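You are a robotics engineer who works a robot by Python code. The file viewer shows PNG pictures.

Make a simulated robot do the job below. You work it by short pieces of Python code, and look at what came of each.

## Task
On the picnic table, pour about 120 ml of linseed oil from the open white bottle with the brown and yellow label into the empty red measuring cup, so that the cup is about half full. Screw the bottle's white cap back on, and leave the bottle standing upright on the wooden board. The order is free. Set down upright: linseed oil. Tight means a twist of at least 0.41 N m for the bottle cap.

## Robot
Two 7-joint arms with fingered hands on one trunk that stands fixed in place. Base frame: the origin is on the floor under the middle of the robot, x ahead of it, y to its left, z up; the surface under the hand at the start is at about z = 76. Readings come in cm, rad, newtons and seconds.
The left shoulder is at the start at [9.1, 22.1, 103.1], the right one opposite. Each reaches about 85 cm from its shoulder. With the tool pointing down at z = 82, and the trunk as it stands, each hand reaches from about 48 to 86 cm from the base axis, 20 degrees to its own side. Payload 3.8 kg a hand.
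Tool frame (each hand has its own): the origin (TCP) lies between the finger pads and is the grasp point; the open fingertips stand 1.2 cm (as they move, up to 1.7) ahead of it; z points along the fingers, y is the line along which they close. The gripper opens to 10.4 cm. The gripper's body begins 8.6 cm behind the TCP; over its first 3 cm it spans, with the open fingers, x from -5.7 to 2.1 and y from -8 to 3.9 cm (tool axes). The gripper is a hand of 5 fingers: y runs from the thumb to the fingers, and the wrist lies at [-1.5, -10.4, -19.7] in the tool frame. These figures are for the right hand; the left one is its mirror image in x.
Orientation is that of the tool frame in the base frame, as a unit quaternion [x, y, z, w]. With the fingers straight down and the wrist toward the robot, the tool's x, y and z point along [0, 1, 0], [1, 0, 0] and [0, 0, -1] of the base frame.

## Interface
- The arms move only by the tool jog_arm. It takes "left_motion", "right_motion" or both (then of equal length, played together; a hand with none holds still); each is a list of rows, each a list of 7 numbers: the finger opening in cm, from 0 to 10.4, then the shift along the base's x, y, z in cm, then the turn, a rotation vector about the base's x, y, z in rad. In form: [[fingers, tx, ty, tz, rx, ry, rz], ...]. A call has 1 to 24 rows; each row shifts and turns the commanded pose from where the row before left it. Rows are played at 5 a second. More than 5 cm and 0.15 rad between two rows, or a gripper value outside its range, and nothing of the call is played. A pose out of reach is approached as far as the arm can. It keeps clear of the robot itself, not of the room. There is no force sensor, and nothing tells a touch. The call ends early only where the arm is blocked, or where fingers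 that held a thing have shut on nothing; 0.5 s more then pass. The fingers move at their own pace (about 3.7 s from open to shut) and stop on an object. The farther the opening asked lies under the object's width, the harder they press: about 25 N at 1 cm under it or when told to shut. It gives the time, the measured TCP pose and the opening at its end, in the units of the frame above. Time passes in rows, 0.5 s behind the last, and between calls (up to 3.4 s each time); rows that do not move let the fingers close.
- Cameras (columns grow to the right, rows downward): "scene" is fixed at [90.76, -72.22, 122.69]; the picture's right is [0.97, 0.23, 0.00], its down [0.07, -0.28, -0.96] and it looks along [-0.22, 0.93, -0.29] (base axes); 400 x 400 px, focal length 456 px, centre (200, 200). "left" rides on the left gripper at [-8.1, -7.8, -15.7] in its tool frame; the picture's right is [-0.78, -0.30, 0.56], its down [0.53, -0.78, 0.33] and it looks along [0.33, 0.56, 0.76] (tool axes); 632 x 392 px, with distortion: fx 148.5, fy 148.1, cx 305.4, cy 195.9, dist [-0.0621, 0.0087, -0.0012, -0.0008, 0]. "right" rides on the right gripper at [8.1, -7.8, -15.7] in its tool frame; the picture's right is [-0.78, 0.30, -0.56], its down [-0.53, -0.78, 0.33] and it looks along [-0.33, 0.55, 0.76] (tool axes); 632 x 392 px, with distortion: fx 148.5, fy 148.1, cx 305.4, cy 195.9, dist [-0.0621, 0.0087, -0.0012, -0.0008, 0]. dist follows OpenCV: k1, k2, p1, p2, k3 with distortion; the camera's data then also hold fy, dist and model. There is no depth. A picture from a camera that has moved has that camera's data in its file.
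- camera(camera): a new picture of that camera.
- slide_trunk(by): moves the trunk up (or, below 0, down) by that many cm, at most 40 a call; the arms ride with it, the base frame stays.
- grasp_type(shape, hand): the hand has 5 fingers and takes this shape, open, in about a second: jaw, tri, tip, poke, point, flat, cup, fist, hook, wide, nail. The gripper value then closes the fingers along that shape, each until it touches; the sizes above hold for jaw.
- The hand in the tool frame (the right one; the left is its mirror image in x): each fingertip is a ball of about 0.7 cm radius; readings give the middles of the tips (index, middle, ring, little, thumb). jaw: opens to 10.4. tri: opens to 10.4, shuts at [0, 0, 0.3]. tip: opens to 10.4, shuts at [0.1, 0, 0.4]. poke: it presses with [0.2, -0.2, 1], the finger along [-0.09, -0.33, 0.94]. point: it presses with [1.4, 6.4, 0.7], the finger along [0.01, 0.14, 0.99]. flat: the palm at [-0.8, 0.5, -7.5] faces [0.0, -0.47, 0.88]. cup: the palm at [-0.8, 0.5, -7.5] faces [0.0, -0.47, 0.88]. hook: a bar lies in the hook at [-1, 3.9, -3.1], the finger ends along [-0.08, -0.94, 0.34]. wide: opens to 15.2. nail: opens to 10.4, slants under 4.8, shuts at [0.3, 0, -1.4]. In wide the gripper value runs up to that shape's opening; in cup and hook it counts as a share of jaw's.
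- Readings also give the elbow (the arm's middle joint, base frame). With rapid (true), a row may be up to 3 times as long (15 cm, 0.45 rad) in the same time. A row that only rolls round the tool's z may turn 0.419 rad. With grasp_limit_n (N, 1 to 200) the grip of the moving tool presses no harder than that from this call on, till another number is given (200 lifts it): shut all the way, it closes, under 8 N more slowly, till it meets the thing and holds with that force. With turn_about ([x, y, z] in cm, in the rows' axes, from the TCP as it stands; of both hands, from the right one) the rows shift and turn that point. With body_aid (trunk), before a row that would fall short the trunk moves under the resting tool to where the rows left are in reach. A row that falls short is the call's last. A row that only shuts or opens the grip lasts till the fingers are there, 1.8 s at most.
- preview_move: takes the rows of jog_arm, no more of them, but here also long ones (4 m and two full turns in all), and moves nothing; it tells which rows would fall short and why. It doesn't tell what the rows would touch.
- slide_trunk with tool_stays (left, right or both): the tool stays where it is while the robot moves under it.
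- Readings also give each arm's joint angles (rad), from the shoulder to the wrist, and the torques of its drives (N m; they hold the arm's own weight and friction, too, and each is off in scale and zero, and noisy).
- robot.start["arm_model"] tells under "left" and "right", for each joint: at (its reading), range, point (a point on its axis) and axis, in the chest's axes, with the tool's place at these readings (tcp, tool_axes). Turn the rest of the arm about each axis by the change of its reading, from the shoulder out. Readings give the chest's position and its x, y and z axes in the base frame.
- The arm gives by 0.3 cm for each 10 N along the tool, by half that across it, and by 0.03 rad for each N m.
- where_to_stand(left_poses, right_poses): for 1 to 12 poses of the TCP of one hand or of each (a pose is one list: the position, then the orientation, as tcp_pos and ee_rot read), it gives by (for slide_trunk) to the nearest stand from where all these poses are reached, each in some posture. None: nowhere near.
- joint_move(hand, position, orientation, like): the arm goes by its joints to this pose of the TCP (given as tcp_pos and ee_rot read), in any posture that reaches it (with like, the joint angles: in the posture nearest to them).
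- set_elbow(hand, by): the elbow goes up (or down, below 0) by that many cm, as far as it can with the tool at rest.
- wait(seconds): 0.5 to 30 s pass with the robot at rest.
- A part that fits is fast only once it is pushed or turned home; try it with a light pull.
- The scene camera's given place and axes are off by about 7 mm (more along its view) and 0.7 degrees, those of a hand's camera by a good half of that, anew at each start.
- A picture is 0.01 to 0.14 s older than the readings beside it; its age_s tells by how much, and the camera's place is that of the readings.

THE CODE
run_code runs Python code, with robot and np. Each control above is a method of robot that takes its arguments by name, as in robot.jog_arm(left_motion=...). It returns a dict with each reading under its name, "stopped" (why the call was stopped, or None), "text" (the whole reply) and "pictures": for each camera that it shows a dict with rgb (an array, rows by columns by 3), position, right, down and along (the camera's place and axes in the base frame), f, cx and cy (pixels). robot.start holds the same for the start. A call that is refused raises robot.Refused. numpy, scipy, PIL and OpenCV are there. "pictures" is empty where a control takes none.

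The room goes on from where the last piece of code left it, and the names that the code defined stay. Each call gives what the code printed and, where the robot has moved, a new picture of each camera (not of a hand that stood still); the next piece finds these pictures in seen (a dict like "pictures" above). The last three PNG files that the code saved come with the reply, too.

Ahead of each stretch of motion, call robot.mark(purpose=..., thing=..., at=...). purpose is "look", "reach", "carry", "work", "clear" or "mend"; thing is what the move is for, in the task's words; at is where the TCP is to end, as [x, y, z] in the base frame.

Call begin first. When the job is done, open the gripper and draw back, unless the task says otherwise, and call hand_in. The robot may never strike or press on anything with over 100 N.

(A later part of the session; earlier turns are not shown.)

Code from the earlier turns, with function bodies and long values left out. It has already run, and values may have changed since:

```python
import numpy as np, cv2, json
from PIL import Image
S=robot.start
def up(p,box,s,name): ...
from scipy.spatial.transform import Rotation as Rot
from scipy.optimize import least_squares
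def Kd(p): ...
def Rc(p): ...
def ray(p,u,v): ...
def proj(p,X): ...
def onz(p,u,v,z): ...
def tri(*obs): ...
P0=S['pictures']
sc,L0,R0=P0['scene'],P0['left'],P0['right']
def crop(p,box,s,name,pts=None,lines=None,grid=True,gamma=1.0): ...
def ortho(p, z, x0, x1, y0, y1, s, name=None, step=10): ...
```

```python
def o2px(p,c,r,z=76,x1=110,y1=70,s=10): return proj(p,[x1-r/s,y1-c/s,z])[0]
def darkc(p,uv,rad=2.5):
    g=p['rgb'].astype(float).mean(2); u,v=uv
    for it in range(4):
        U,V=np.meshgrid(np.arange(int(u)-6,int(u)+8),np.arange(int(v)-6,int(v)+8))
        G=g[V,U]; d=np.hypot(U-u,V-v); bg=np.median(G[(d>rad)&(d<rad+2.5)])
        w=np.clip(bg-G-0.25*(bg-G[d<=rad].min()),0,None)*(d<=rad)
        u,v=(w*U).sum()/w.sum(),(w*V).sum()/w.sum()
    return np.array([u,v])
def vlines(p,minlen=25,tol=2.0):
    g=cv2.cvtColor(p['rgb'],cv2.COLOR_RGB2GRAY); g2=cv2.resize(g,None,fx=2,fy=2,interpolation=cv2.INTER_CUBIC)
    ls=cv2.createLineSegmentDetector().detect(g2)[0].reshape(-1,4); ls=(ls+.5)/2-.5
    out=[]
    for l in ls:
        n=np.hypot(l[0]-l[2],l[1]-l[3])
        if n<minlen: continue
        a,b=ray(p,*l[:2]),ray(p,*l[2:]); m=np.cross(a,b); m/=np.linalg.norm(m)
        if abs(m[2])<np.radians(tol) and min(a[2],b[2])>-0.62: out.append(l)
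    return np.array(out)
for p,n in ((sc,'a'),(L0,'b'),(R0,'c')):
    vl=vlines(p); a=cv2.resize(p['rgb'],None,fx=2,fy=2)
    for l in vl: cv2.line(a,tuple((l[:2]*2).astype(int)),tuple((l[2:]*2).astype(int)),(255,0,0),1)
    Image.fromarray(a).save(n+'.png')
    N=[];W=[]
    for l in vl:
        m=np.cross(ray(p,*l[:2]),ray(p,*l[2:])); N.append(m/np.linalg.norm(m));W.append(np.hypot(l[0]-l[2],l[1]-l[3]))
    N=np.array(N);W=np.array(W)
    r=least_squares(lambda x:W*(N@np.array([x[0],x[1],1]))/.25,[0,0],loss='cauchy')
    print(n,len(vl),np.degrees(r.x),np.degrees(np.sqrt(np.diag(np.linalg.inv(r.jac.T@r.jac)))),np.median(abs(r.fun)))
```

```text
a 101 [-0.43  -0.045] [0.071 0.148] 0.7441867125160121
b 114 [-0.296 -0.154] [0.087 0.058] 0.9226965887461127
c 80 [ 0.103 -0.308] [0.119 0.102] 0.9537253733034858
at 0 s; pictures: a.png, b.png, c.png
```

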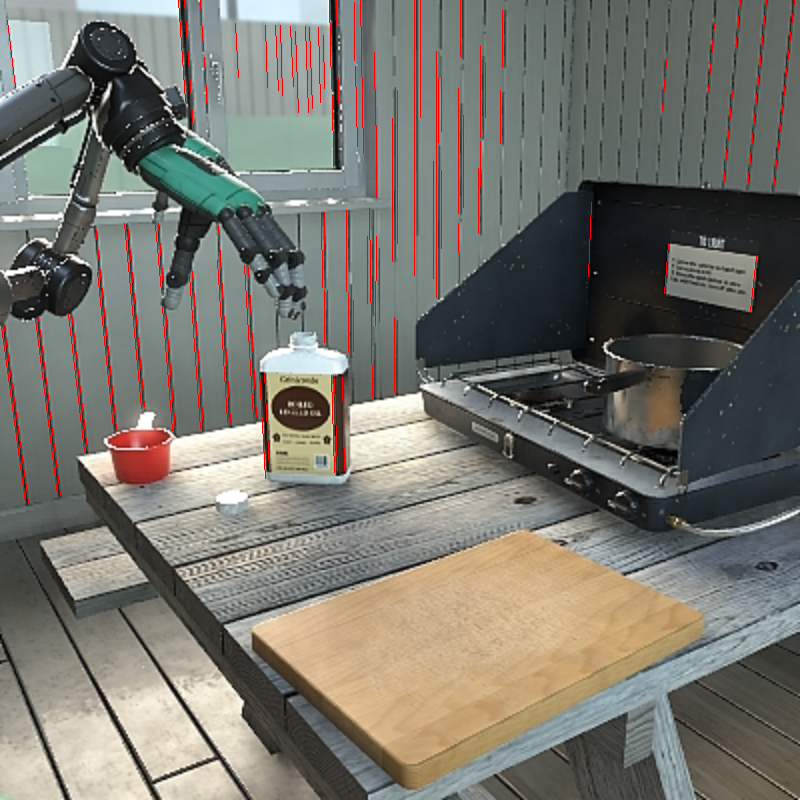

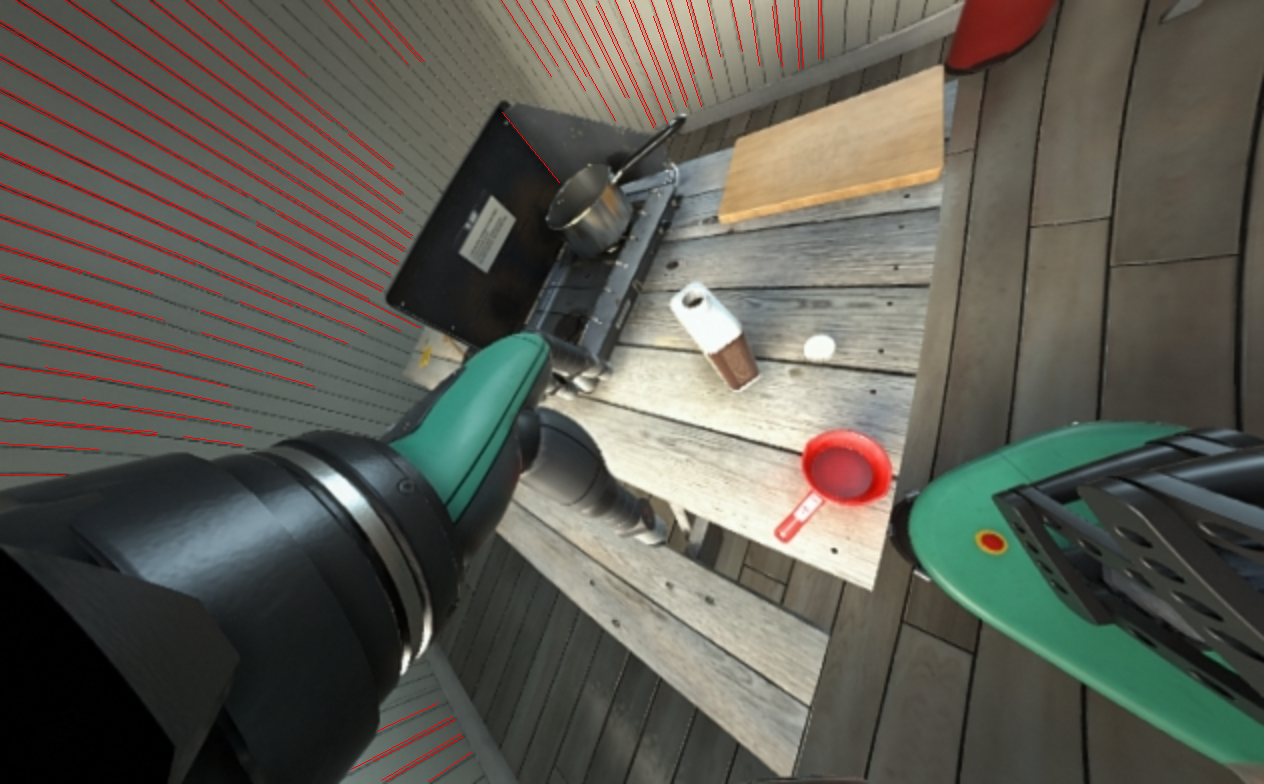

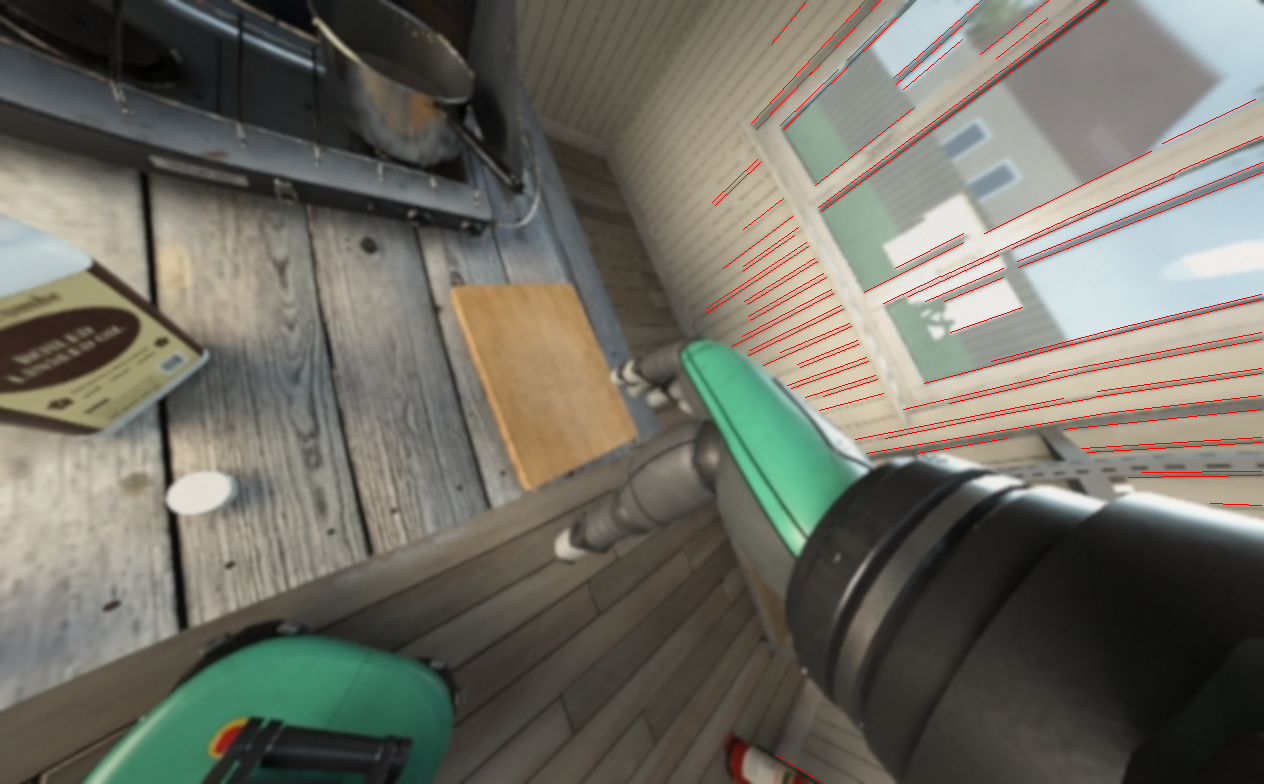

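```python
CAL={'scene':np.zeros(6),'left':np.zeros(6),'right':np.zeros(6)}
def fix(p,cam,c=None):
    c=CAL[cam] if c is None else c
    R=Rc(p); U,_,Vt=np.linalg.svd(R); R=U@Vt
    R2=R@Rot.from_rotvec(c[3:]).as_matrix(); q=dict(p)
    q['position']=p['position']+R@c[:3]; q['right'],q['down'],q['along']=R2.T; return q
VIEWS={'s0':(sc,'scene'),'L0':(L0,'left'),'R0':(R0,'right')}
VL={}
def addvl(k):
    p=VIEWS[k][0]; vl=vlines(p); N=[];W=[]
    for l in vl:
        m=np.cross(ray(p,*l[:2]),ray(p,*l[2:])); N.append(Rc(p).T@m/np.linalg.norm(m));W.append(np.hypot(l[0]-l[2],l[1]-l[3]))
    if len(N)>3: VL[k]=(np.array(N),np.minimum(np.array(W),70))
for k in VIEWS: addvl(k)
PT={} # name -> (kind, {view:(u,v,sigma)})
def dk(p,c,r,rad=2.5,s=.3): return (*darkc(p,o2px(p,c,r),rad),s)
def pl(p,c,r,s=.7): return (*o2px(p,c,r),s)
PT['s1']=('t',{'L0':dk(L0,441,730),'R0':dk(R0,436,740,5,.5),'s0':(79.7,252.9,.4)})
PT['s2']=('t',{'L0':dk(L0,486,686),'R0':dk(R0,480,694,3.5)})
PT['s3']=('t',{'L0':dk(L0,542,631),'R0':dk(R0,537,637,3)})
PT['s4']=('t',{'L0':dk(L0,587,586),'R0':dk(R0,582,593)})
PT['s5']=('t',{'L0':dk(L0,642,531),'R0':dk(R0,636,535)})
PT['s6']=('t',{'L0':dk(L0,687,487),'R0':dk(R0,682,490)})
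PT['knot']=('t',{'L0':dk(L0,330,270,4),'R0':dk(R0,320,279,5),'s0':dk(sc,307,289,6,.5)})
PT['corner']=('t',{'L0':pl(L0,297,936),'s0':pl(sc,293,955)})
PT['g1']=('t',{'L0':pl(L0,494,737),'R0':pl(R0,490,747,1.2),'s0':pl(sc,492,750,1)})
PT['g2']=('t',{'L0':pl(L0,594,638),'R0':pl(R0,589,645,1.2),'s0':pl(sc,590,648,1)})
PT['g3']=('t',{'L0':pl(L0,695,538),'R0':pl(R0,689,542,1.2),'s0':pl(sc,688,549,1.5)})
PT['cap']=('f',{'s0':(115.5,248.3,.6),'R0':(398/4-.5,80+668/4-.5,1.),'L0':(409.2,172.6,.7)})
PT['mouth']=('f',{'s0':(151,166.7,.6),'L0':(345.9,149.2,.5)})
PT['b1']=('b',{'s0':(787/3-.5,792/3-.5,1.2),'L0':(300+237/4-.5,20+349/4-.5,.7),'R0':(908/4-.5,80+254/4-.5,.8)})
PT['b2']=('b',{'s0':(373/3-.5,943/3-.5,1.2),'L0':(300+688/4-.5,20+255/4-.5,.7),'R0':(1060/4-.5,80+662/4-.5,.8)})
PT['b3']=('b',{'s0':(615/3-.5,1155/3-.5,1.2),'L0':(300+688/4-.5,20+48/4-.5,.7),'R0':(1277/4-.5,80+552/4-.5,.8)})
PT['b4']=('b',{'s0':(1064/3-.5,920/3-.5,1.2),'L0':(300+272/4-.5,20+198/4-.5,.7),'R0':(1143/4-.5,80+248/4-.5,.8)})
KNOWN=[] # (view, X, u, v, sigma)
def tips(r,h): return np.array(r[h+'_tcp_pos'])+Rot.from_quat(r[h+'_ee_rot']).apply(r[h+'_fingertips'])
def fproj(p,X):
    K,d=Kd(p); Xc=(np.atleast_2d(X)-p['position'])@Rc(p)
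    x=Xc[:,0]/Xc[:,2];y=Xc[:,1]/Xc[:,2];r2=x*x+y*y;k=1+d[0]*r2+d[1]*r2*r2
    return np.stack([K[0,0]*(x*k+2*d[2]*x*y+d[3]*(r2+2*x*x))+K[0,2],K[1,1]*(y*k+d[2]*(r2+2*y*y)+2*d[3]*x*y)+K[1,2]],-1)
def BA(verbose=True):
    global ZT,ZB,XP
    names=list(PT); cams=['scene','left','right']
    X0=[tri(*[(VIEWS[v][0],o[0],o[1]) for v,o in PT[n][1].items()])[0] for n in names]
    x0=np.r_[np.concatenate([CAL[c] for c in cams]),76,78.3,np.concatenate(X0)]
    def res(x,show=False):
        C={c:x[6*i:6*i+6] for i,c in enumerate(cams)}; r=[]
        r+=list(C['scene']/np.r_[.45,.45,.8,[np.radians(.45)]*3])
        for c in cams[1:]: r+=list(C[c]/np.r_[.25,.25,.35,[np.radians(.28)]*3])
        r.append((x[18]-76)/.4)
        F={k:fix(p,c,C[c]) for k,(p,c) in VIEWS.items()}
        for k,(N,W) in VL.items():
            e=W*(N@Rc(F[k])[2])/.45; r+=list(np.sign(e)*np.sqrt(np.log1p(e*e)))
        for i,n in enumerate(names):
            X=x[20+3*i:23+3*i]; kind,ob=PT[n]
            if kind=='t': r.append((X[2]-x[18])/.04)
            if kind=='b': r.append((X[2]-x[19])/.08)
            es=[]
            for v,o in ob.items():
                e=fproj(F[v],X)[0]-o[:2]; r+=list(e/o[2]); es.append((v,np.round(e,1).tolist()))
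            if show: print(n,X,es)
        for v,X,u,w,s in KNOWN:
            e=fproj(F[v],X)[0]-[u,w]; r+=list(e/s)
            if show: print('known',v,e)
        return np.array(r)
    s=least_squares(res,x0,x_scale=np.r_[[.3,.3,.3,.005,.005,.005]*3,np.ones(len(x0)-18)*.3])
    sd=np.sqrt(np.diag(np.linalg.inv(s.jac.T@s.jac)))
    for i,c in enumerate(cams): CAL[c]=s.x[6*i:6*i+6]; print(c,CAL[c][:3],np.degrees(CAL[c][3:]),'+-',sd[6*i:6*i+3],np.degrees(sd[6*i+3:6*i+6]))
    ZT,ZB=s.x[18:20]; print('table',ZT,'board',ZB,sd[18:23])
    XP={n:s.x[20+3*i:23+3*i] for i,n in enumerate(names)}
    if verbose: res(s.x,True)
BA()
crop(fix(sc,'scene'),(65,90,165,170),10,'a.png',pts=np.r_[tips(S,'right'),tips(S,'left')])
crop(fix(R0,'right'),(260,160,380,290),8,'b.png',pts=tips(S,'right'))
crop(fix(L0,'left'),(240,160,360,290),8,'c.png',pts=tips(S,'left'))
```

```text
scene [-0.165  0.172  0.048] [-0.092  0.487  0.571] +- [0.335 0.324 0.571] [0.155 0.169 0.074]
left [-0.045  0.131 -0.182] [-0.33   0.165 -0.379] +- [0.203 0.207 0.227] [0.116 0.103 0.131]
right [ 0.025 -0.075  0.428] [-0.085  0.318 -0.041] +- [0.201 0.183 0.218] [0.123 0.16  0.141]
table 76.32687128637701 board 78.41086615825026 [0.265 0.267 0.208 0.198 0.267]
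s1 [36.706 25.875 76.323] [('L0', [0.1, -0.0]), ('R0', [-0.1, -0.1]), ('s0', [-0.0, -0.1])]
s2 [41.131 21.469 76.332] [('L0', [-0.0, 0.1]), ('R0', [0.0, -0.0])]
s3 [46.699 15.897 76.32 ] [('L0', [0.0, -0.2]), ('R0', [-0.1, -0.0])]
s4 [51.134 11.485 76.344] [('L0', [-0.0, 0.4]), ('R0', [0.3, 0.0])]
s5 [56.802  6.043 76.321] [('L0', [0.0, -0.2]), ('R0', [-0.1, 0.0])]
s6 [61.195  1.558 76.32 ] [('L0', [-0.2, -0.2]), ('R0', [-0.1, 0.2])]
knot [82.056 37.179 76.332] [('L0', [0.2, 0.0]), ('R0', [-0.1, -0.0]), ('s0', [0.3, 0.1])]
corner [16.059 40.101 76.331] [('L0', [-0.1, 0.1]), ('s0', [-0.1, 0.4])]
g1 [35.975 20.564 76.325] [('L0', [0.2, 0.2]), ('R0', [0.0, -0.4]), ('s0', [0.1, -0.4])]
g2 [45.973 10.681 76.324] [('L0', [0.0, 0.0]), ('R0', [0.3, -0.0]), ('s0', [-0.1, -0.5])]
g3 [55.974  0.698 76.327] [('L0', [0.1, 0.1]), ('R0', [0.2, 0.6]), ('s0', [0.9, -0.2])]
cap [45.885 27.404 77.765] [('s0', [-0.1, -0.2]), ('R0', [0.3, -0.6]), ('L0', [0.2, 0.4])]
mouth [52.076 39.346 96.474] [('s0', [-0.1, 0.1]), ('L0', [-0.1, -0.0])]
b1 [83.249 23.67  78.446] [('s0', [0.4, 1.1]), ('L0', [0.1, 0.6]), ('R0', [0.0, 0.0])]
b2 [60.226 -2.811 78.398] [('s0', [-0.2, -0.3]), ('L0', [-0.1, -0.2]), ('R0', [0.0, 0.0])]
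b3 [ 78.765 -18.522  78.378] [('s0', [-0.6, -0.3]), ('L0', [-0.5, -0.6]), ('R0', [0.2, 0.1])]
b4 [101.748   8.346  78.422] [('s0', [-0.5, 0.8]), ('L0', [-0.2, 0.0]), ('R0', [0.1, -0.4])]
at 0 s; pictures: a.png, b.png, c.png
```

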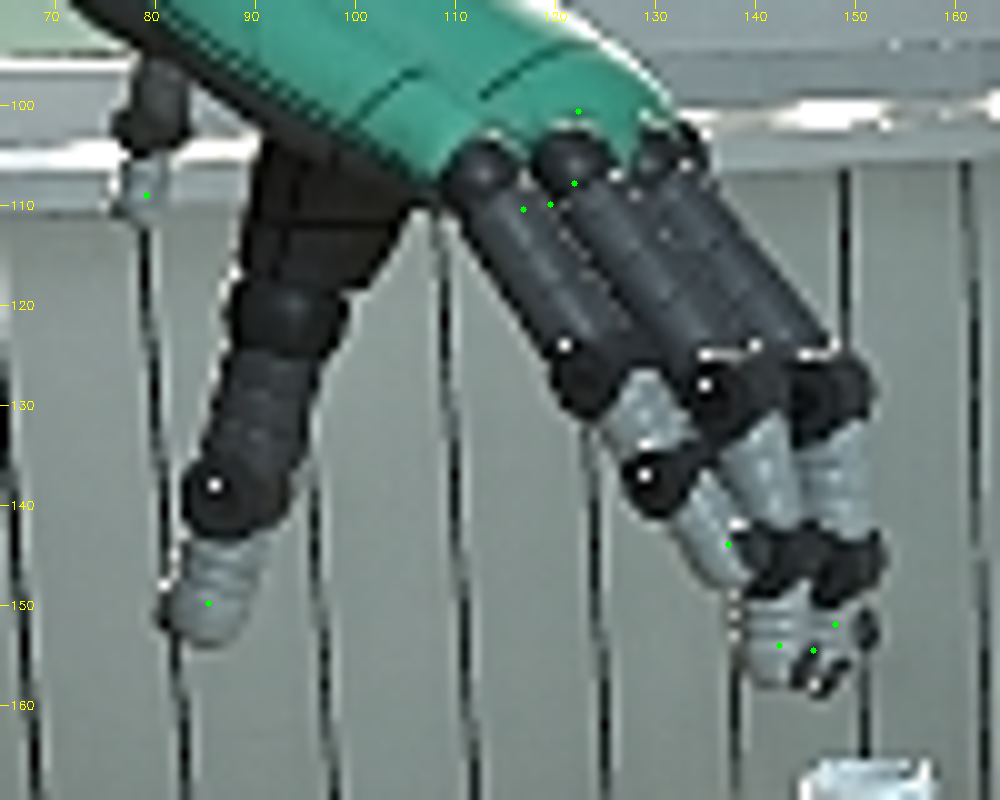

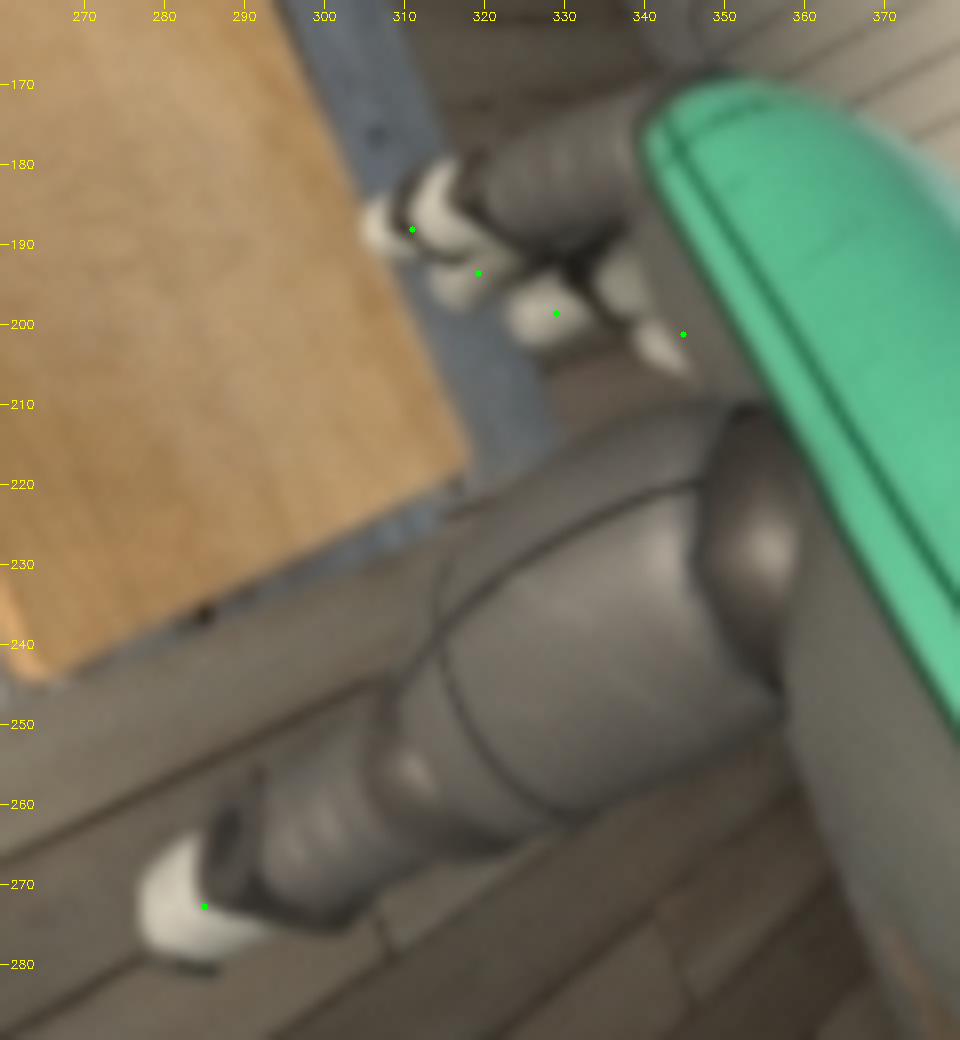

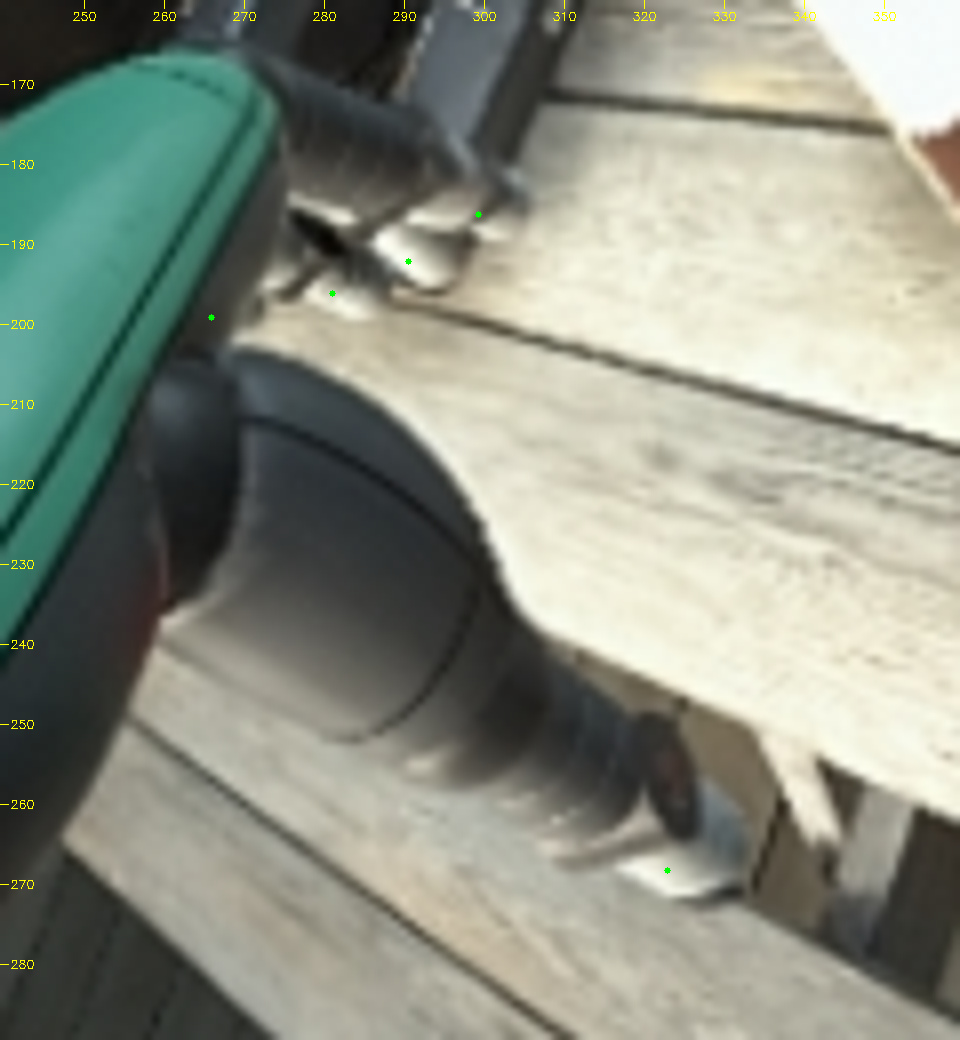

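```python
scf,L0f,R0f=fix(sc,'scene'),fix(L0,'left'),fix(R0,'right')
def circ(c,r,n=48):
    t=np.linspace(0,2*np.pi,n); return np.array(c)+r*np.stack([np.cos(t),np.sin(t),0*t],1)
def rrect(a,b,r,z):
    o=[]
    for k,(sx,sy) in enumerate(((1,1),(-1,1),(-1,-1),(1,-1))):
        for t in np.linspace(0,np.pi/2,5)+k*np.pi/2: o.append([sx*(a-r)+r*np.cos(t),sy*(b-r)+r*np.sin(t),z])
    return np.array(o+o[:1])
BH=20.15;BA_,BB=5.55,2.7
def bottle_lines(pos,R):
    ls=[rrect(BA_,BB,1.1,z) for z in (0,1.2,15.7)]+[circ([0,0,BH],1.6),circ([0,0,BH-1.4],1.9)]
    return [np.array(pos)+R.apply(l) for l in ls]
def onplane(p,u,v,n,X0):
    r=ray(p,u,v); n=np.array(n,float); return p['position']+r*((np.array(X0)-p['position'])@n)/(r@n)
print('R bottom', onz(R0f,200/4-.5,80+549/4-.5,ZT),onz(R0f,417/4-.5,80+400/4-.5,ZT))
print('label top far corner',tri((scf,165.7,186.8),(R0f,176/4-.5,80+222/4-.5)))
print('label bot far corner',tri((scf,167.5,237.3),(R0f,399/4-.5,80+393/4-.5)))
print('label bot near corner',tri((scf,135.4,235.8),(R0f,203/4-.5,80+538/4-.5)))
print('L label top near',onz(L0f,353.5,176.5,92),onz(L0f,371,165.8,92),'bot',onz(L0f,366,194.3,77.5),onz(L0f,379.3,186,77.5))
Bp=np.array([52.08,39.35,ZT]);BR=Rot.from_euler('z',0,degrees=True)
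CUP=np.array([29.3,35.2,ZT])
ls=bottle_lines(Bp,BR)+[circ(CUP,3.8),circ(CUP+[0,0,5.2],4.4),circ([45.89,27.4,77.77],2.05),circ([45.89,27.4,ZT],2.05)]
crop(scf,(40,155,195,265),7,'a.png',lines=ls)
crop(L0f,(325,130,455,280),8,'b.png',lines=ls)
crop(R0f,(0,90,150,280),6,'c.png',lines=ls[:3]+ls[-2:])
```

```text
R bottom [47.437 36.925 76.327] [57.162 37.083 76.327]
label top far corner (array([56.883, 36.507, 92.037]), [0.03, 0.03])
label bot far corner (array([56.835, 36.926, 77.928]), [0.03, 0.03])
label bot near corner (array([47.949, 36.346, 77.874]), [0.02, 0.02])
L label top near [46.889 41.508 92.   ] [46.736 36.619 92.   ] bot [47.28  41.453 77.5  ] [47.41  36.537 77.5  ]
at 0 s; pictures: a.png, b.png, c.png
```

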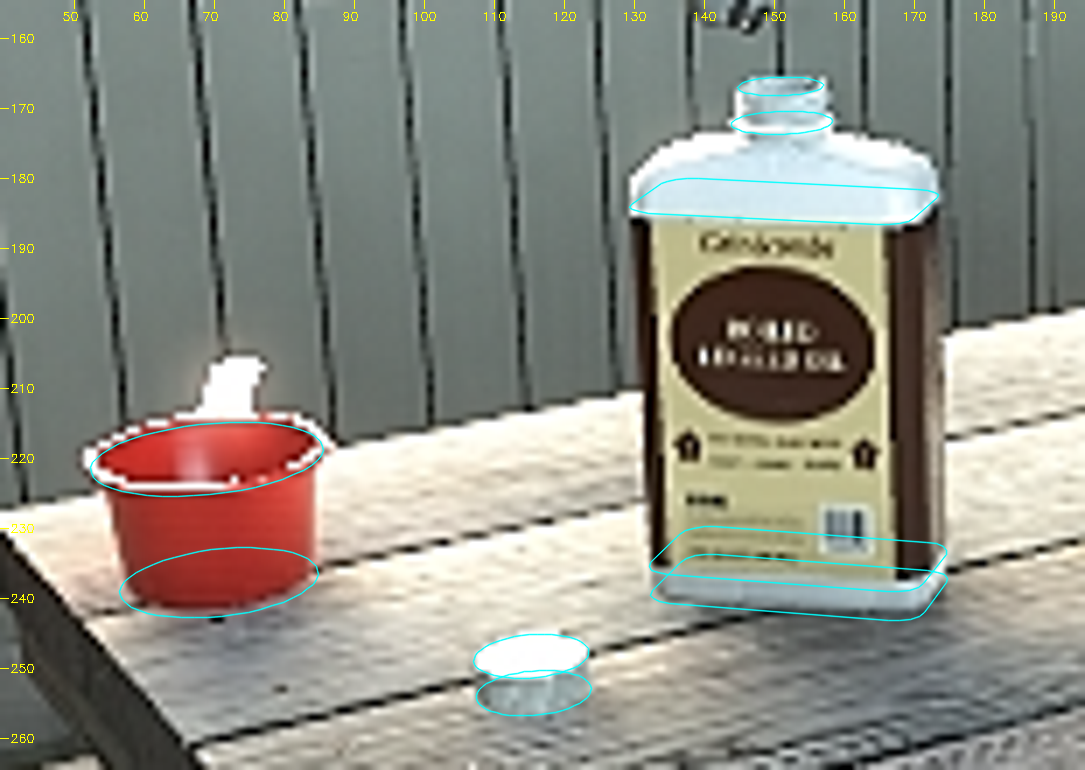

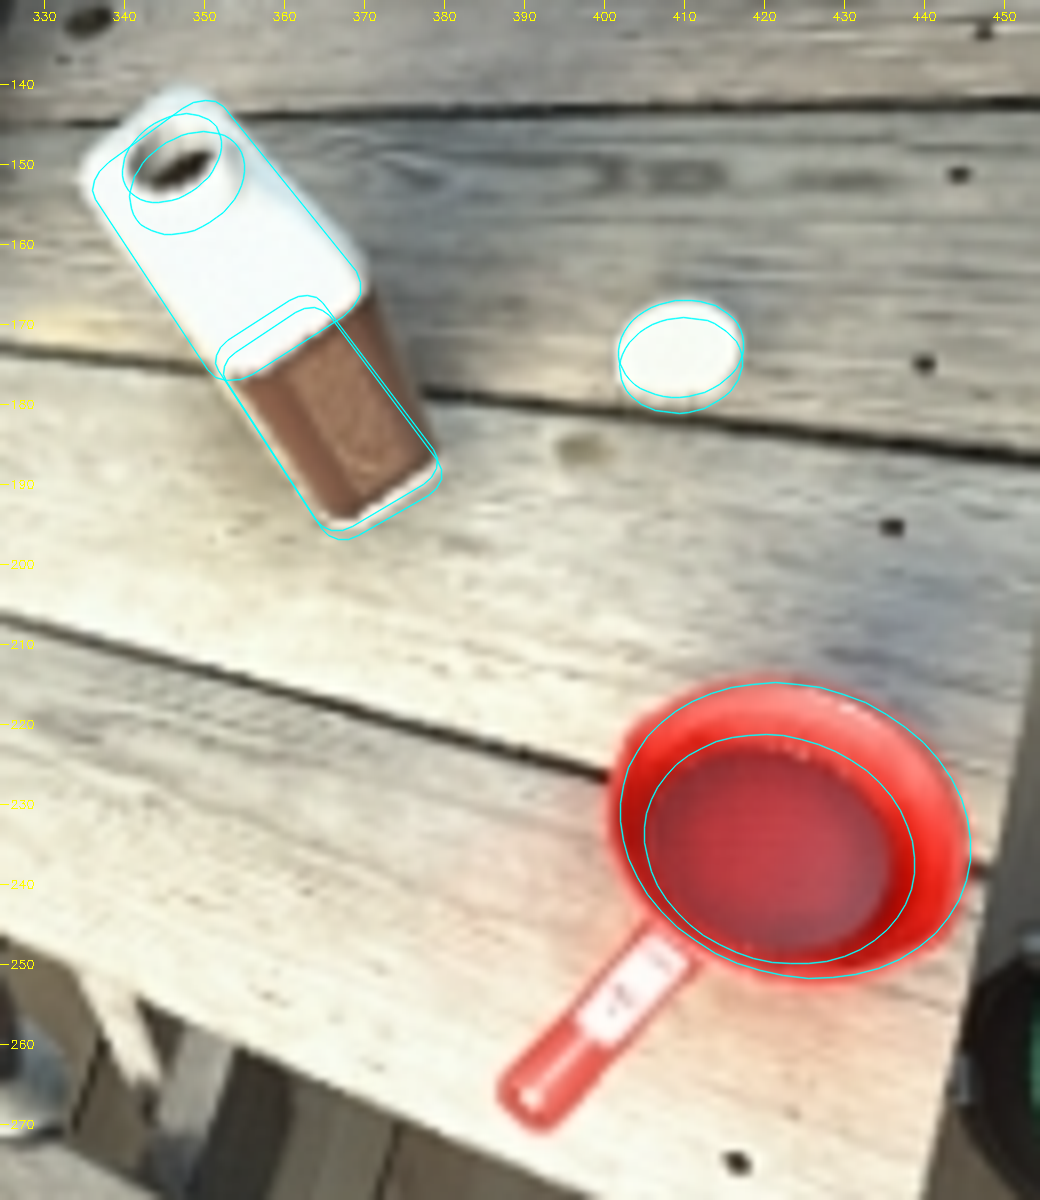

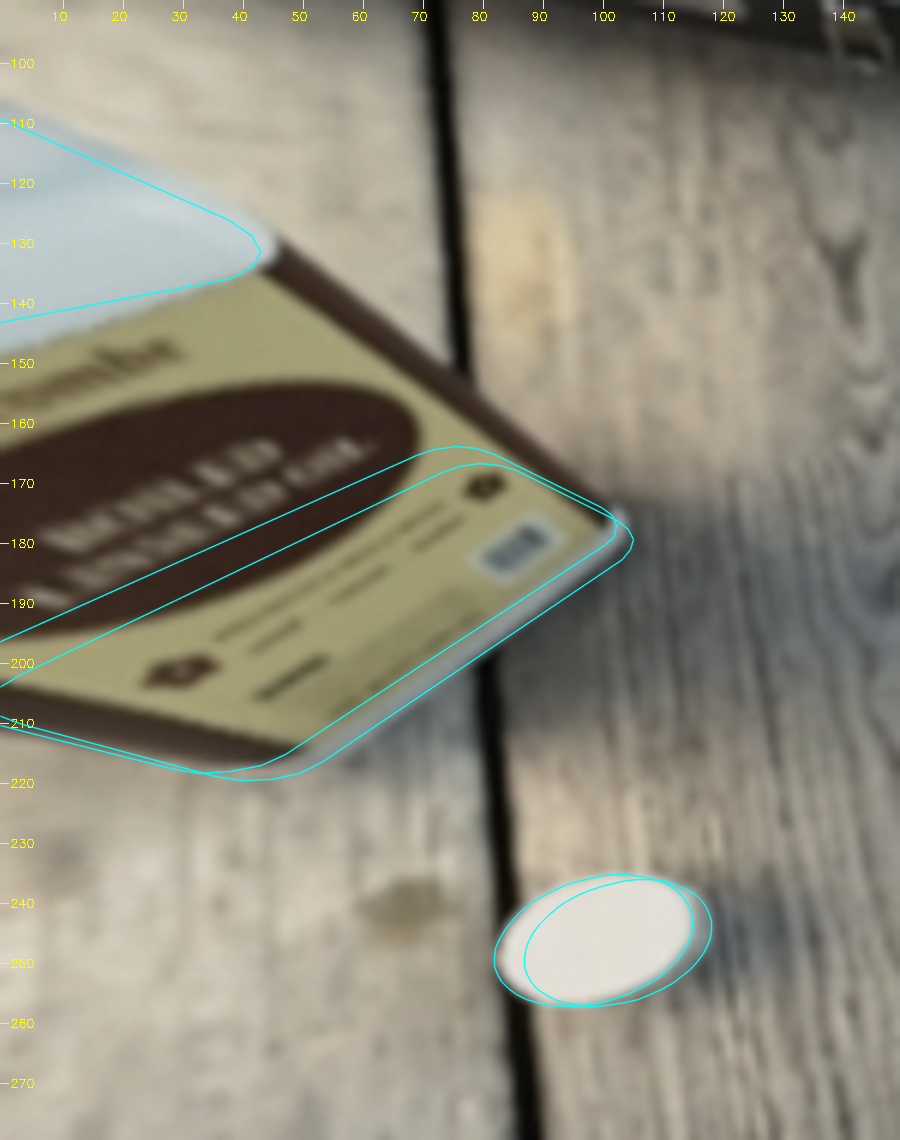

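```python
AM=S['arm_model']
def rod(a,t):
    K=np.array([[0,-a[2],a[1]],[a[2],0,-a[0]],[-a[1],a[0],0]]); return np.eye(3)+np.sin(t)*K+(1-np.cos(t))*K@K
MD={}
for h in AM:
    m=AM[h]; ax=np.array(m['axis']); ax/=np.linalg.norm(ax,axis=1)[:,None]
    U,_,Vt=np.linalg.svd(np.array(m['tool_axes']).T)
    MD[h]=dict(at=np.array(m['at']),pt=np.array(m['point']),ax=ax,tcp=np.array(m['tcp']),R=U@Vt,lo=np.array(m['range'])[:,0],hi=np.array(m['range'])[:,1])
def chest(r): return np.array(r['chest position']),np.array(r['chest axes']).T
def fk(h,q,ch):
    m=MD[h]; R=ch[1].copy(); t=ch[0].copy(); pts=[];axs=[]
    for i in range(7):
        pts.append(R@m['pt'][i]+t); axs.append(R@m['ax'][i])
        Ri=rod(m['ax'][i],q[i]-m['at'][i]); t=t+R@(m['pt'][i]-Ri@m['pt'][i]); R=R@Ri
    return R@m['tcp']+t,R@m['R'],np.array(pts),np.array(axs)
def ik(h,P,Rm,q0,ch,it=60,center=0.0):
    m=MD[h]; q=np.array(q0,float); mid=(m['lo']+m['hi'])/2; half=(m['hi']-m['lo'])/2
    for k in range(it):
        p,R,pts,axs=fk(h,q,ch)
        e=np.r_[(P-p)/30,Rot.from_matrix(Rm@R.T).as_rotvec()]
        if np.linalg.norm(e)<1e-3 and (center==0 or k>it*.6): break
        J=np.r_[np.cross(axs,p-pts).T/30,axs.T]; w=np.ones(7)
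        for _ in range(2):
            Jw=J*w; Ji=Jw.T@np.linalg.inv(Jw@Jw.T+1e-3*np.eye(6)); dq=Ji@e
            if center and k<it*.6: dq+=w*((np.eye(7)-Ji@Jw)@(-center*((q-mid)/half)**5))
            bad=((q+dq<m['lo'])|(q+dq>m['hi']))&((q<=m['lo']+1e-6)|(q>=m['hi']-1e-6))
            if not bad.any(): break
            w[bad]=0
        dq*=min(1,.4/max(abs(dq).max(),1e-9)); q=np.clip(q+dq,m['lo'],m['hi'])
    return q,np.linalg.norm(e),np.minimum(q-m['lo'],m['hi']-q).min()
CH0=chest(S)
for h in AM:
    p,R,pts,axs=fk(h,S[h+'_joint angles'],CH0); print(p,pts,(pts[5]-p)@R,axs[6]@R,sep='\n')
rng=np.random.default_rng(0)
ds=[]
for e in np.linspace(MD['left']['lo'][3],MD['left']['hi'][3],8):
    q=MD['left']['at'].copy();q[3]=e; p,R,pts,_=fk('left',q,CH0); ds.append((round(e,2),round(np.linalg.norm(pts[5]-pts[1]),1)))
print(ds)
def Rdown(yaw): return Rot.from_euler('z',yaw,degrees=True)*Rot.from_quat([.70711,.70711,0,0])
def pose(P,R): return [float(x) for x in P]+[float(x) for x in R.as_quat()]
for yaw in (-60,-45,-30,20,70,85,100):
    print(yaw,robot.where_to_stand(right_poses=[pose([70,-1,98.5],Rdown(yaw))])['text'])
```

```text
[ 33.567  49.271 110.308]
[[  9.036  15.251 103.041]
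 [  9.033  22.161 103.041]
 [  8.275  30.771 101.619]
 [  7.853  51.401 100.882]
 [ 12.843  53.192 110.418]
 [ 23.145  50.732 130.045]
 [ 26.448  50.741 125.65 ]]
[  1.501 -10.442 -19.724]
[ 0.    -0.602 -0.799]
[ 58.399   2.409 107.887]
[[  9.048 -15.159 103.044]
 [  9.051 -22.059 103.045]
 [ 17.119 -24.153 105.744]
 [ 36.29  -26.293 113.142]
 [ 41.796 -18.394 118.251]
 [ 47.943   0.894 127.603]
 [ 51.257   0.896 123.216]]
[ -1.503 -10.442 -19.724]
[-0.     0.602  0.799]
[(np.float64(0.03), np.float64(62.1)), (np.float64(0.39), np.float64(62.0)), (np.float64(0.74), np.float64(59.9)), (np.float64(1.1), np.float64(56.0)), (np.float64(1.45), np.float64(50.4)), (np.float64(1.81), np.float64(43.1)), (np.float64(2.16), np.float64(34.6)), (np.float64(2.51), np.float64(25.0))]
-60 by: None
-45 by: None
-30 by: 0.0
20 by: 0.0
70 by: None
85 by: None
100 by: None
at 0 s; pictures: scene
```

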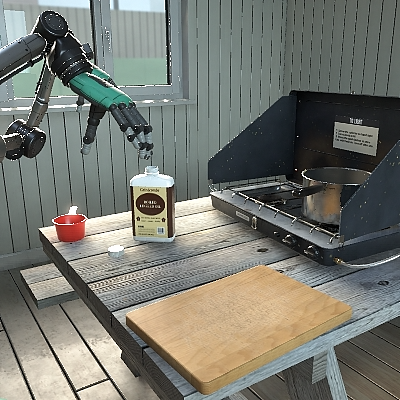

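```python
import time
def probe(W,h='left'):
    sh=np.array([5,22.1,115]); d=(W-sh)/np.linalg.norm(W-sh)
    R=Rot.align_vectors([d],[[0,.602,.799]])[0]
    P=W-R.apply([1.5,-10.44,-19.72]); return robot.where_to_stand(left_poses=[pose(P,R)])['by']
t=time.time()
for x in (-25,5,35):
    print(x,[(z,probe(np.array([x,30,z],float))) for z in (158,166,174,182,190)],time.time()-t)
```

```text
-25 [(158, 20.0), (166, 20.0), (174, 30.0), (182, 30.0), (190, None)] 0.6975183486938477
5 [(158, 10.0), (166, 20.0), (174, 20.0), (182, 30.0), (190, 30.0)] 1.274454116821289
35 [(158, 20.0), (166, 30.0), (174, 30.0), (182, 30.0), (190, None)] 1.8680658340454102
at 0 s; pictures: scene
```

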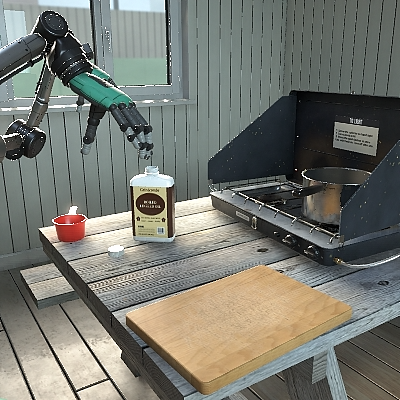

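```python
SH={}
for by in (0,10,20,30):
    c=np.array([5,22.1,103.+by]); B=[]
    for el,az in ((60,0),(80,0),(100,0),(115,0),(60,70)):
        d=np.array([np.cos(np.radians(el))*np.cos(np.radians(az)),np.cos(np.radians(el))*np.sin(np.radians(az))+.25,np.sin(np.radians(el))]);d/=np.linalg.norm(d)
        lo,hi=38,75
        for _ in range(7):
            m=(lo+hi)/2; b=probe(c+m*d)
            if b is not None and -1<=b<=by: lo=m
            else: hi=m
        B.append(c+lo*d)
    B=np.array(B); r=least_squares(lambda x:np.linalg.norm(B-[x[0],22.1,x[1]],axis=1)-x[2],[5,103+by,61]); print(by,r.x,r.fun); SH[by]=r.x
```

```text
0 [  9.086 103.137  50.16 ] [ 0.03  -0.1    0.123 -0.056  0.003]
10 [  5.035 114.268  50.417] [ 0.091 -0.047 -0.035  0.073 -0.082]
20 [  2.486 125.24   50.093] [ 0.072 -0.14   0.133 -0.039 -0.026]
30 [  1.29  135.276  59.182] [-0.033 -0.044  0.105 -0.079  0.051]
at 0 s; pictures: scene
```

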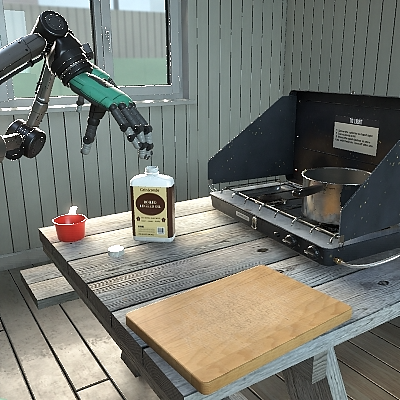

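```python
ST=dict(S)
CMD={h:[np.array(S[h+'_tcp_pos'],float),Rot.from_quat(S[h+'_ee_rot']),10.4] for h in ('left','right')}
def Rz(d): return Rot.from_euler('z',d,degrees=True)
def Ry(d): return Rot.from_euler('y',d,degrees=True)
def Rside(yaw,p): return Rz(yaw)*Ry(90+p)   # left hand, index up
def longrows(h,poses,start=None):
    P,R,g=start or CMD[h]; rows=[]
    for P2,R2 in poses:
        rows.append([float(g)]+[float(x) for x in np.r_[np.array(P2)-P,(R2*R.inv()).as_rotvec()]]); P,R=np.array(P2,float),R2
    return rows
def prev(h,poses): print(robot.preview_move(**{h+'_motion':longrows(h,poses)})['text'])
def sim(h,poses,ch=None,q=None,start=None,center=.15,n=10):
    ch=ch or chest(ST); q=np.array(ST[h+'_joint angles']) if q is None else q
    P,R=(start or CMD[h])[:2]
    for P2,R2 in poses:
        rv=(R2*R.inv()).as_rotvec(); we=0;wm=9
        for s in np.linspace(0,1,n+1)[1:]:
            q,e,m=ik(h,P+(np.array(P2)-P)*s,(Rot.from_rotvec(rv*s)*R).as_matrix(),q,ch,it=20,center=center); we=max(we,e);wm=min(wm,m)
        pts=fk(h,q,ch)[2]
        print(np.round(P2,1),'q',np.round(q,2),'err %.3f marg %.2f'%(we,wm),'elb',np.round(pts[3]),'wr',np.round(pts[5]),'d %.1f'%np.linalg.norm(pts[5]-pts[1])); P,R=np.array(P2,float),R2
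    return q
rp=[([45.9,27.4,86],Rdown(45)),([45.9,27.4,77.8],Rdown(45)),([45,8,102],Rdown(55)),([70,-3,104],Rdown(70)),([70,-3,99],Rdown(70)),([70,-3,99],Rdown(20)),([70,-3,99],Rdown(-30)),([70,-3,99],Rdown(-45)),([70,-3,99],Rdown(-55))]
sim('right',rp);prev('right',rp)
Bp=np.array([52.2,39.27,ZT]);BYAW=1.5;PITCH=20
G_b=np.array([-1.5,0,9.3])  # TCP in the bottle frame
def tcp_from_bottle(pos,R): return np.array(pos)+R.apply(G_b), R*Ry(90+PITCH)
LIP=np.array([1.55,0,BH])
def pourpose(psi,th,h,back=1.2):
    R=Rz(psi)*Ry(th); lip=CUP+[0,0,h]-Rz(psi).apply([back,0,0]); return lip-R.apply(LIP),R
g=tcp_from_bottle(Bp,Rz(BYAW))
lp=[(g[0]+[-5,0,14],Rside(BYAW,55)),(g[0]+[-3,0,5],Rside(BYAW,35)),g,tcp_from_bottle(Bp+[0,0,4],Rz(BYAW)),tcp_from_bottle([46,44,ZT+5],Rz(-60))]+[tcp_from_bottle(*pourpose(-125,th,h)) for th,h in ((35,21),(60,15),(80,12),(100,10),(35,21))]+[tcp_from_bottle([55,25,ZT+7],Rz(-70)),tcp_from_bottle([70,-3,ZB],Rz(-55))]
sim('left',lp);prev('left',lp)
```

```text
[45.9 27.4 86. ] q [ 2.07 -0.19 -1.68  1.4  -1.86  1.04 -2.19] err 0.000 marg 0.21 elb [ 37. -14. 109.] wr [ 40.  19. 106.] d 51.2
[45.9 27.4 77.8] q [ 1.91 -0.21 -1.78  1.39 -2.03  0.96 -2.11] err 0.000 marg 0.20 elb [ 37. -13. 104.] wr [40. 19. 98.] d 51.4
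[ 45   8 102] q [ 2.16  0.46 -1.33  1.86 -1.51  1.28 -2.61] err 0.000 marg 0.27 elb [ 35. -32. 112.] wr [ 40.  -1. 122.] d 41.8
[ 70  -3 104] q [ 1.63  0.74 -0.85  1.31 -1.64  1.38 -3.  ] err 1.038 marg 0.00 elb [ 32. -40. 100.] wr [ 60. -31. 114.] d 52.9
[70 -3 99] q [ 1.54  0.8  -0.85  1.4  -1.71  1.3  -3.  ] err 1.079 marg 0.00 elb [ 31. -41.  98.] wr [ 59. -31. 111.] d 51.3
[70 -3 99] q [ 2.13  0.34 -1.54  1.11 -1.67  1.21 -2.67] err 0.830 marg 0.00 elb [ 37. -29. 111.] wr [ 61.  -8. 119.] d 55.8
[70 -3 99] q [ 2.25  0.07 -1.75  0.92 -1.8   1.54 -1.81] err 0.000 marg 0.44 elb [ 36. -21. 114.] wr [ 60.   1. 119.] d 58.2
[70 -3 99] q [ 2.24 -0.08 -1.8   0.69 -1.79  1.66 -1.68] err 0.000 marg 0.32 elb [ 36. -17. 113.] wr [ 62.   3. 119.] d 60.4
[70 -3 99] q [ 2.19 -0.25 -1.79  0.37 -1.83  1.73 -1.67] err 0.000 marg 0.15 elb [ 35. -12. 111.] wr [ 63.   5. 119.] d 62.0
right hand would fall short: row 4, 5, 6 (row 4: joint 7 at its end (1 is at the shoulder); short by 17.8 cm and 0.175 rad; another posture of the arm reaches the last pose; with body_aid the robot looks for a place from which the rows are in reach)
right fingertips at the last pose, as now bent (base frame): [[73.8, -7.5, 98.7], [72.5, -8.5, 98.6], [71.1, -9.5, 99.0], [69.7, -10.2, 100.9], [66.6, 1.8, 98.8]]
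[45.7 39.2 99.6] q [-0.3   1.59  1.04  2.41  1.02 -1.97  2.39] err 0.000 marg 0.04 elb [ 12.  51. 105.] wr [ 33.  28. 115.] d 27.9
[47.7 39.2 90.6] q [-0.17  1.35  0.41  2.51  0.32 -1.68  2.64] err 0.067 marg 0.00 elb [ 9. 51. 97.] wr [ 33.  29. 101.] d 25.0
[50.7 39.2 85.6] q [-0.    0.11  0.21  2.46 -0.51 -1.08  1.94] err 0.063 marg 0.00 elb [ 4. 26. 74.] wr [32. 28. 91.] d 26.6
[50.7 39.2 89.6] q [ 0.1   0.13  0.23  2.51 -0.45 -1.21  1.84] err 0.000 marg 0.00 elb [ 6. 26. 74.] wr [32. 28. 95.] d 25.0
[45.2 45.3 90.6] q [-0.11  0.6   0.98  1.97  1.72 -1.15  0.55] err 0.022 marg 0.00 elb [ 2. 41. 82.] wr [27. 57. 96.] d 39.3
[35.  43.3 90.2] q [-0.33  1.13  1.02  1.73  2.13 -1.77 -0.37] err 0.000 marg 0.24 elb [ 4. 50. 94.] wr [ 34.  60. 105.] d 44.9
[36.3 45.1 88.5] q [-0.42  1.04  1.18  1.96  1.85 -1.63 -0.52] err 0.000 marg 0.26 elb [ 2. 49. 93.] wr [ 31.  55. 108.] d 39.6
[36.4 45.4 89.4] q [-0.44  0.92  1.27  2.21  1.62 -1.55 -0.59] err 0.000 marg 0.31 elb [-1. 47. 91.] wr [ 27.  50. 109.] d 33.4
[35.8 44.5 91.2] q [-0.43  0.76  1.33  2.48  1.4  -1.47 -0.67] err 0.000 marg 0.03 elb [-3. 44. 88.] wr [ 22.  43. 109.] d 25.8
[35.  43.3 90.2] q [-0.39  1.15  1.05  1.73  2.15 -1.75 -0.38] err 0.000 marg 0.10 elb [ 4. 50. 95.] wr [ 34.  60. 105.] d 44.9
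[54.5 26.4 92.6] q [ 0.09  0.87  0.4   2.15  1.45 -0.79  0.96] err 0.000 marg 0.35 elb [ 8. 45. 85.] wr [38. 41. 98.] d 34.9
[69.1 -1.8 87.7] q [ 0.77  0.11 -0.51  1.76 -0.04 -0.88  1.72] err 0.000 marg 0.33 elb [25. 24. 78.] wr [50.  8. 93.] d 44.2
left hand would fall short: row 2, 3, 4, 5, 6 (row 2: joint 4 at its end (1 is at the shoulder); short by 5.7 cm and 0.227 rad; another posture of the arm reaches the last pose; with body_aid the robot looks for a place from which the rows are in reach)
left fingertips at the last pose, as now bent (base frame): [[74.1, 1.2, 88.1], [73.9, 1.6, 86.5], [73.5, 2.5, 85.0], [71.9, 4.2, 84.3], [64.4, -5.3, 87.6]]
at 0 s; pictures: scene
```

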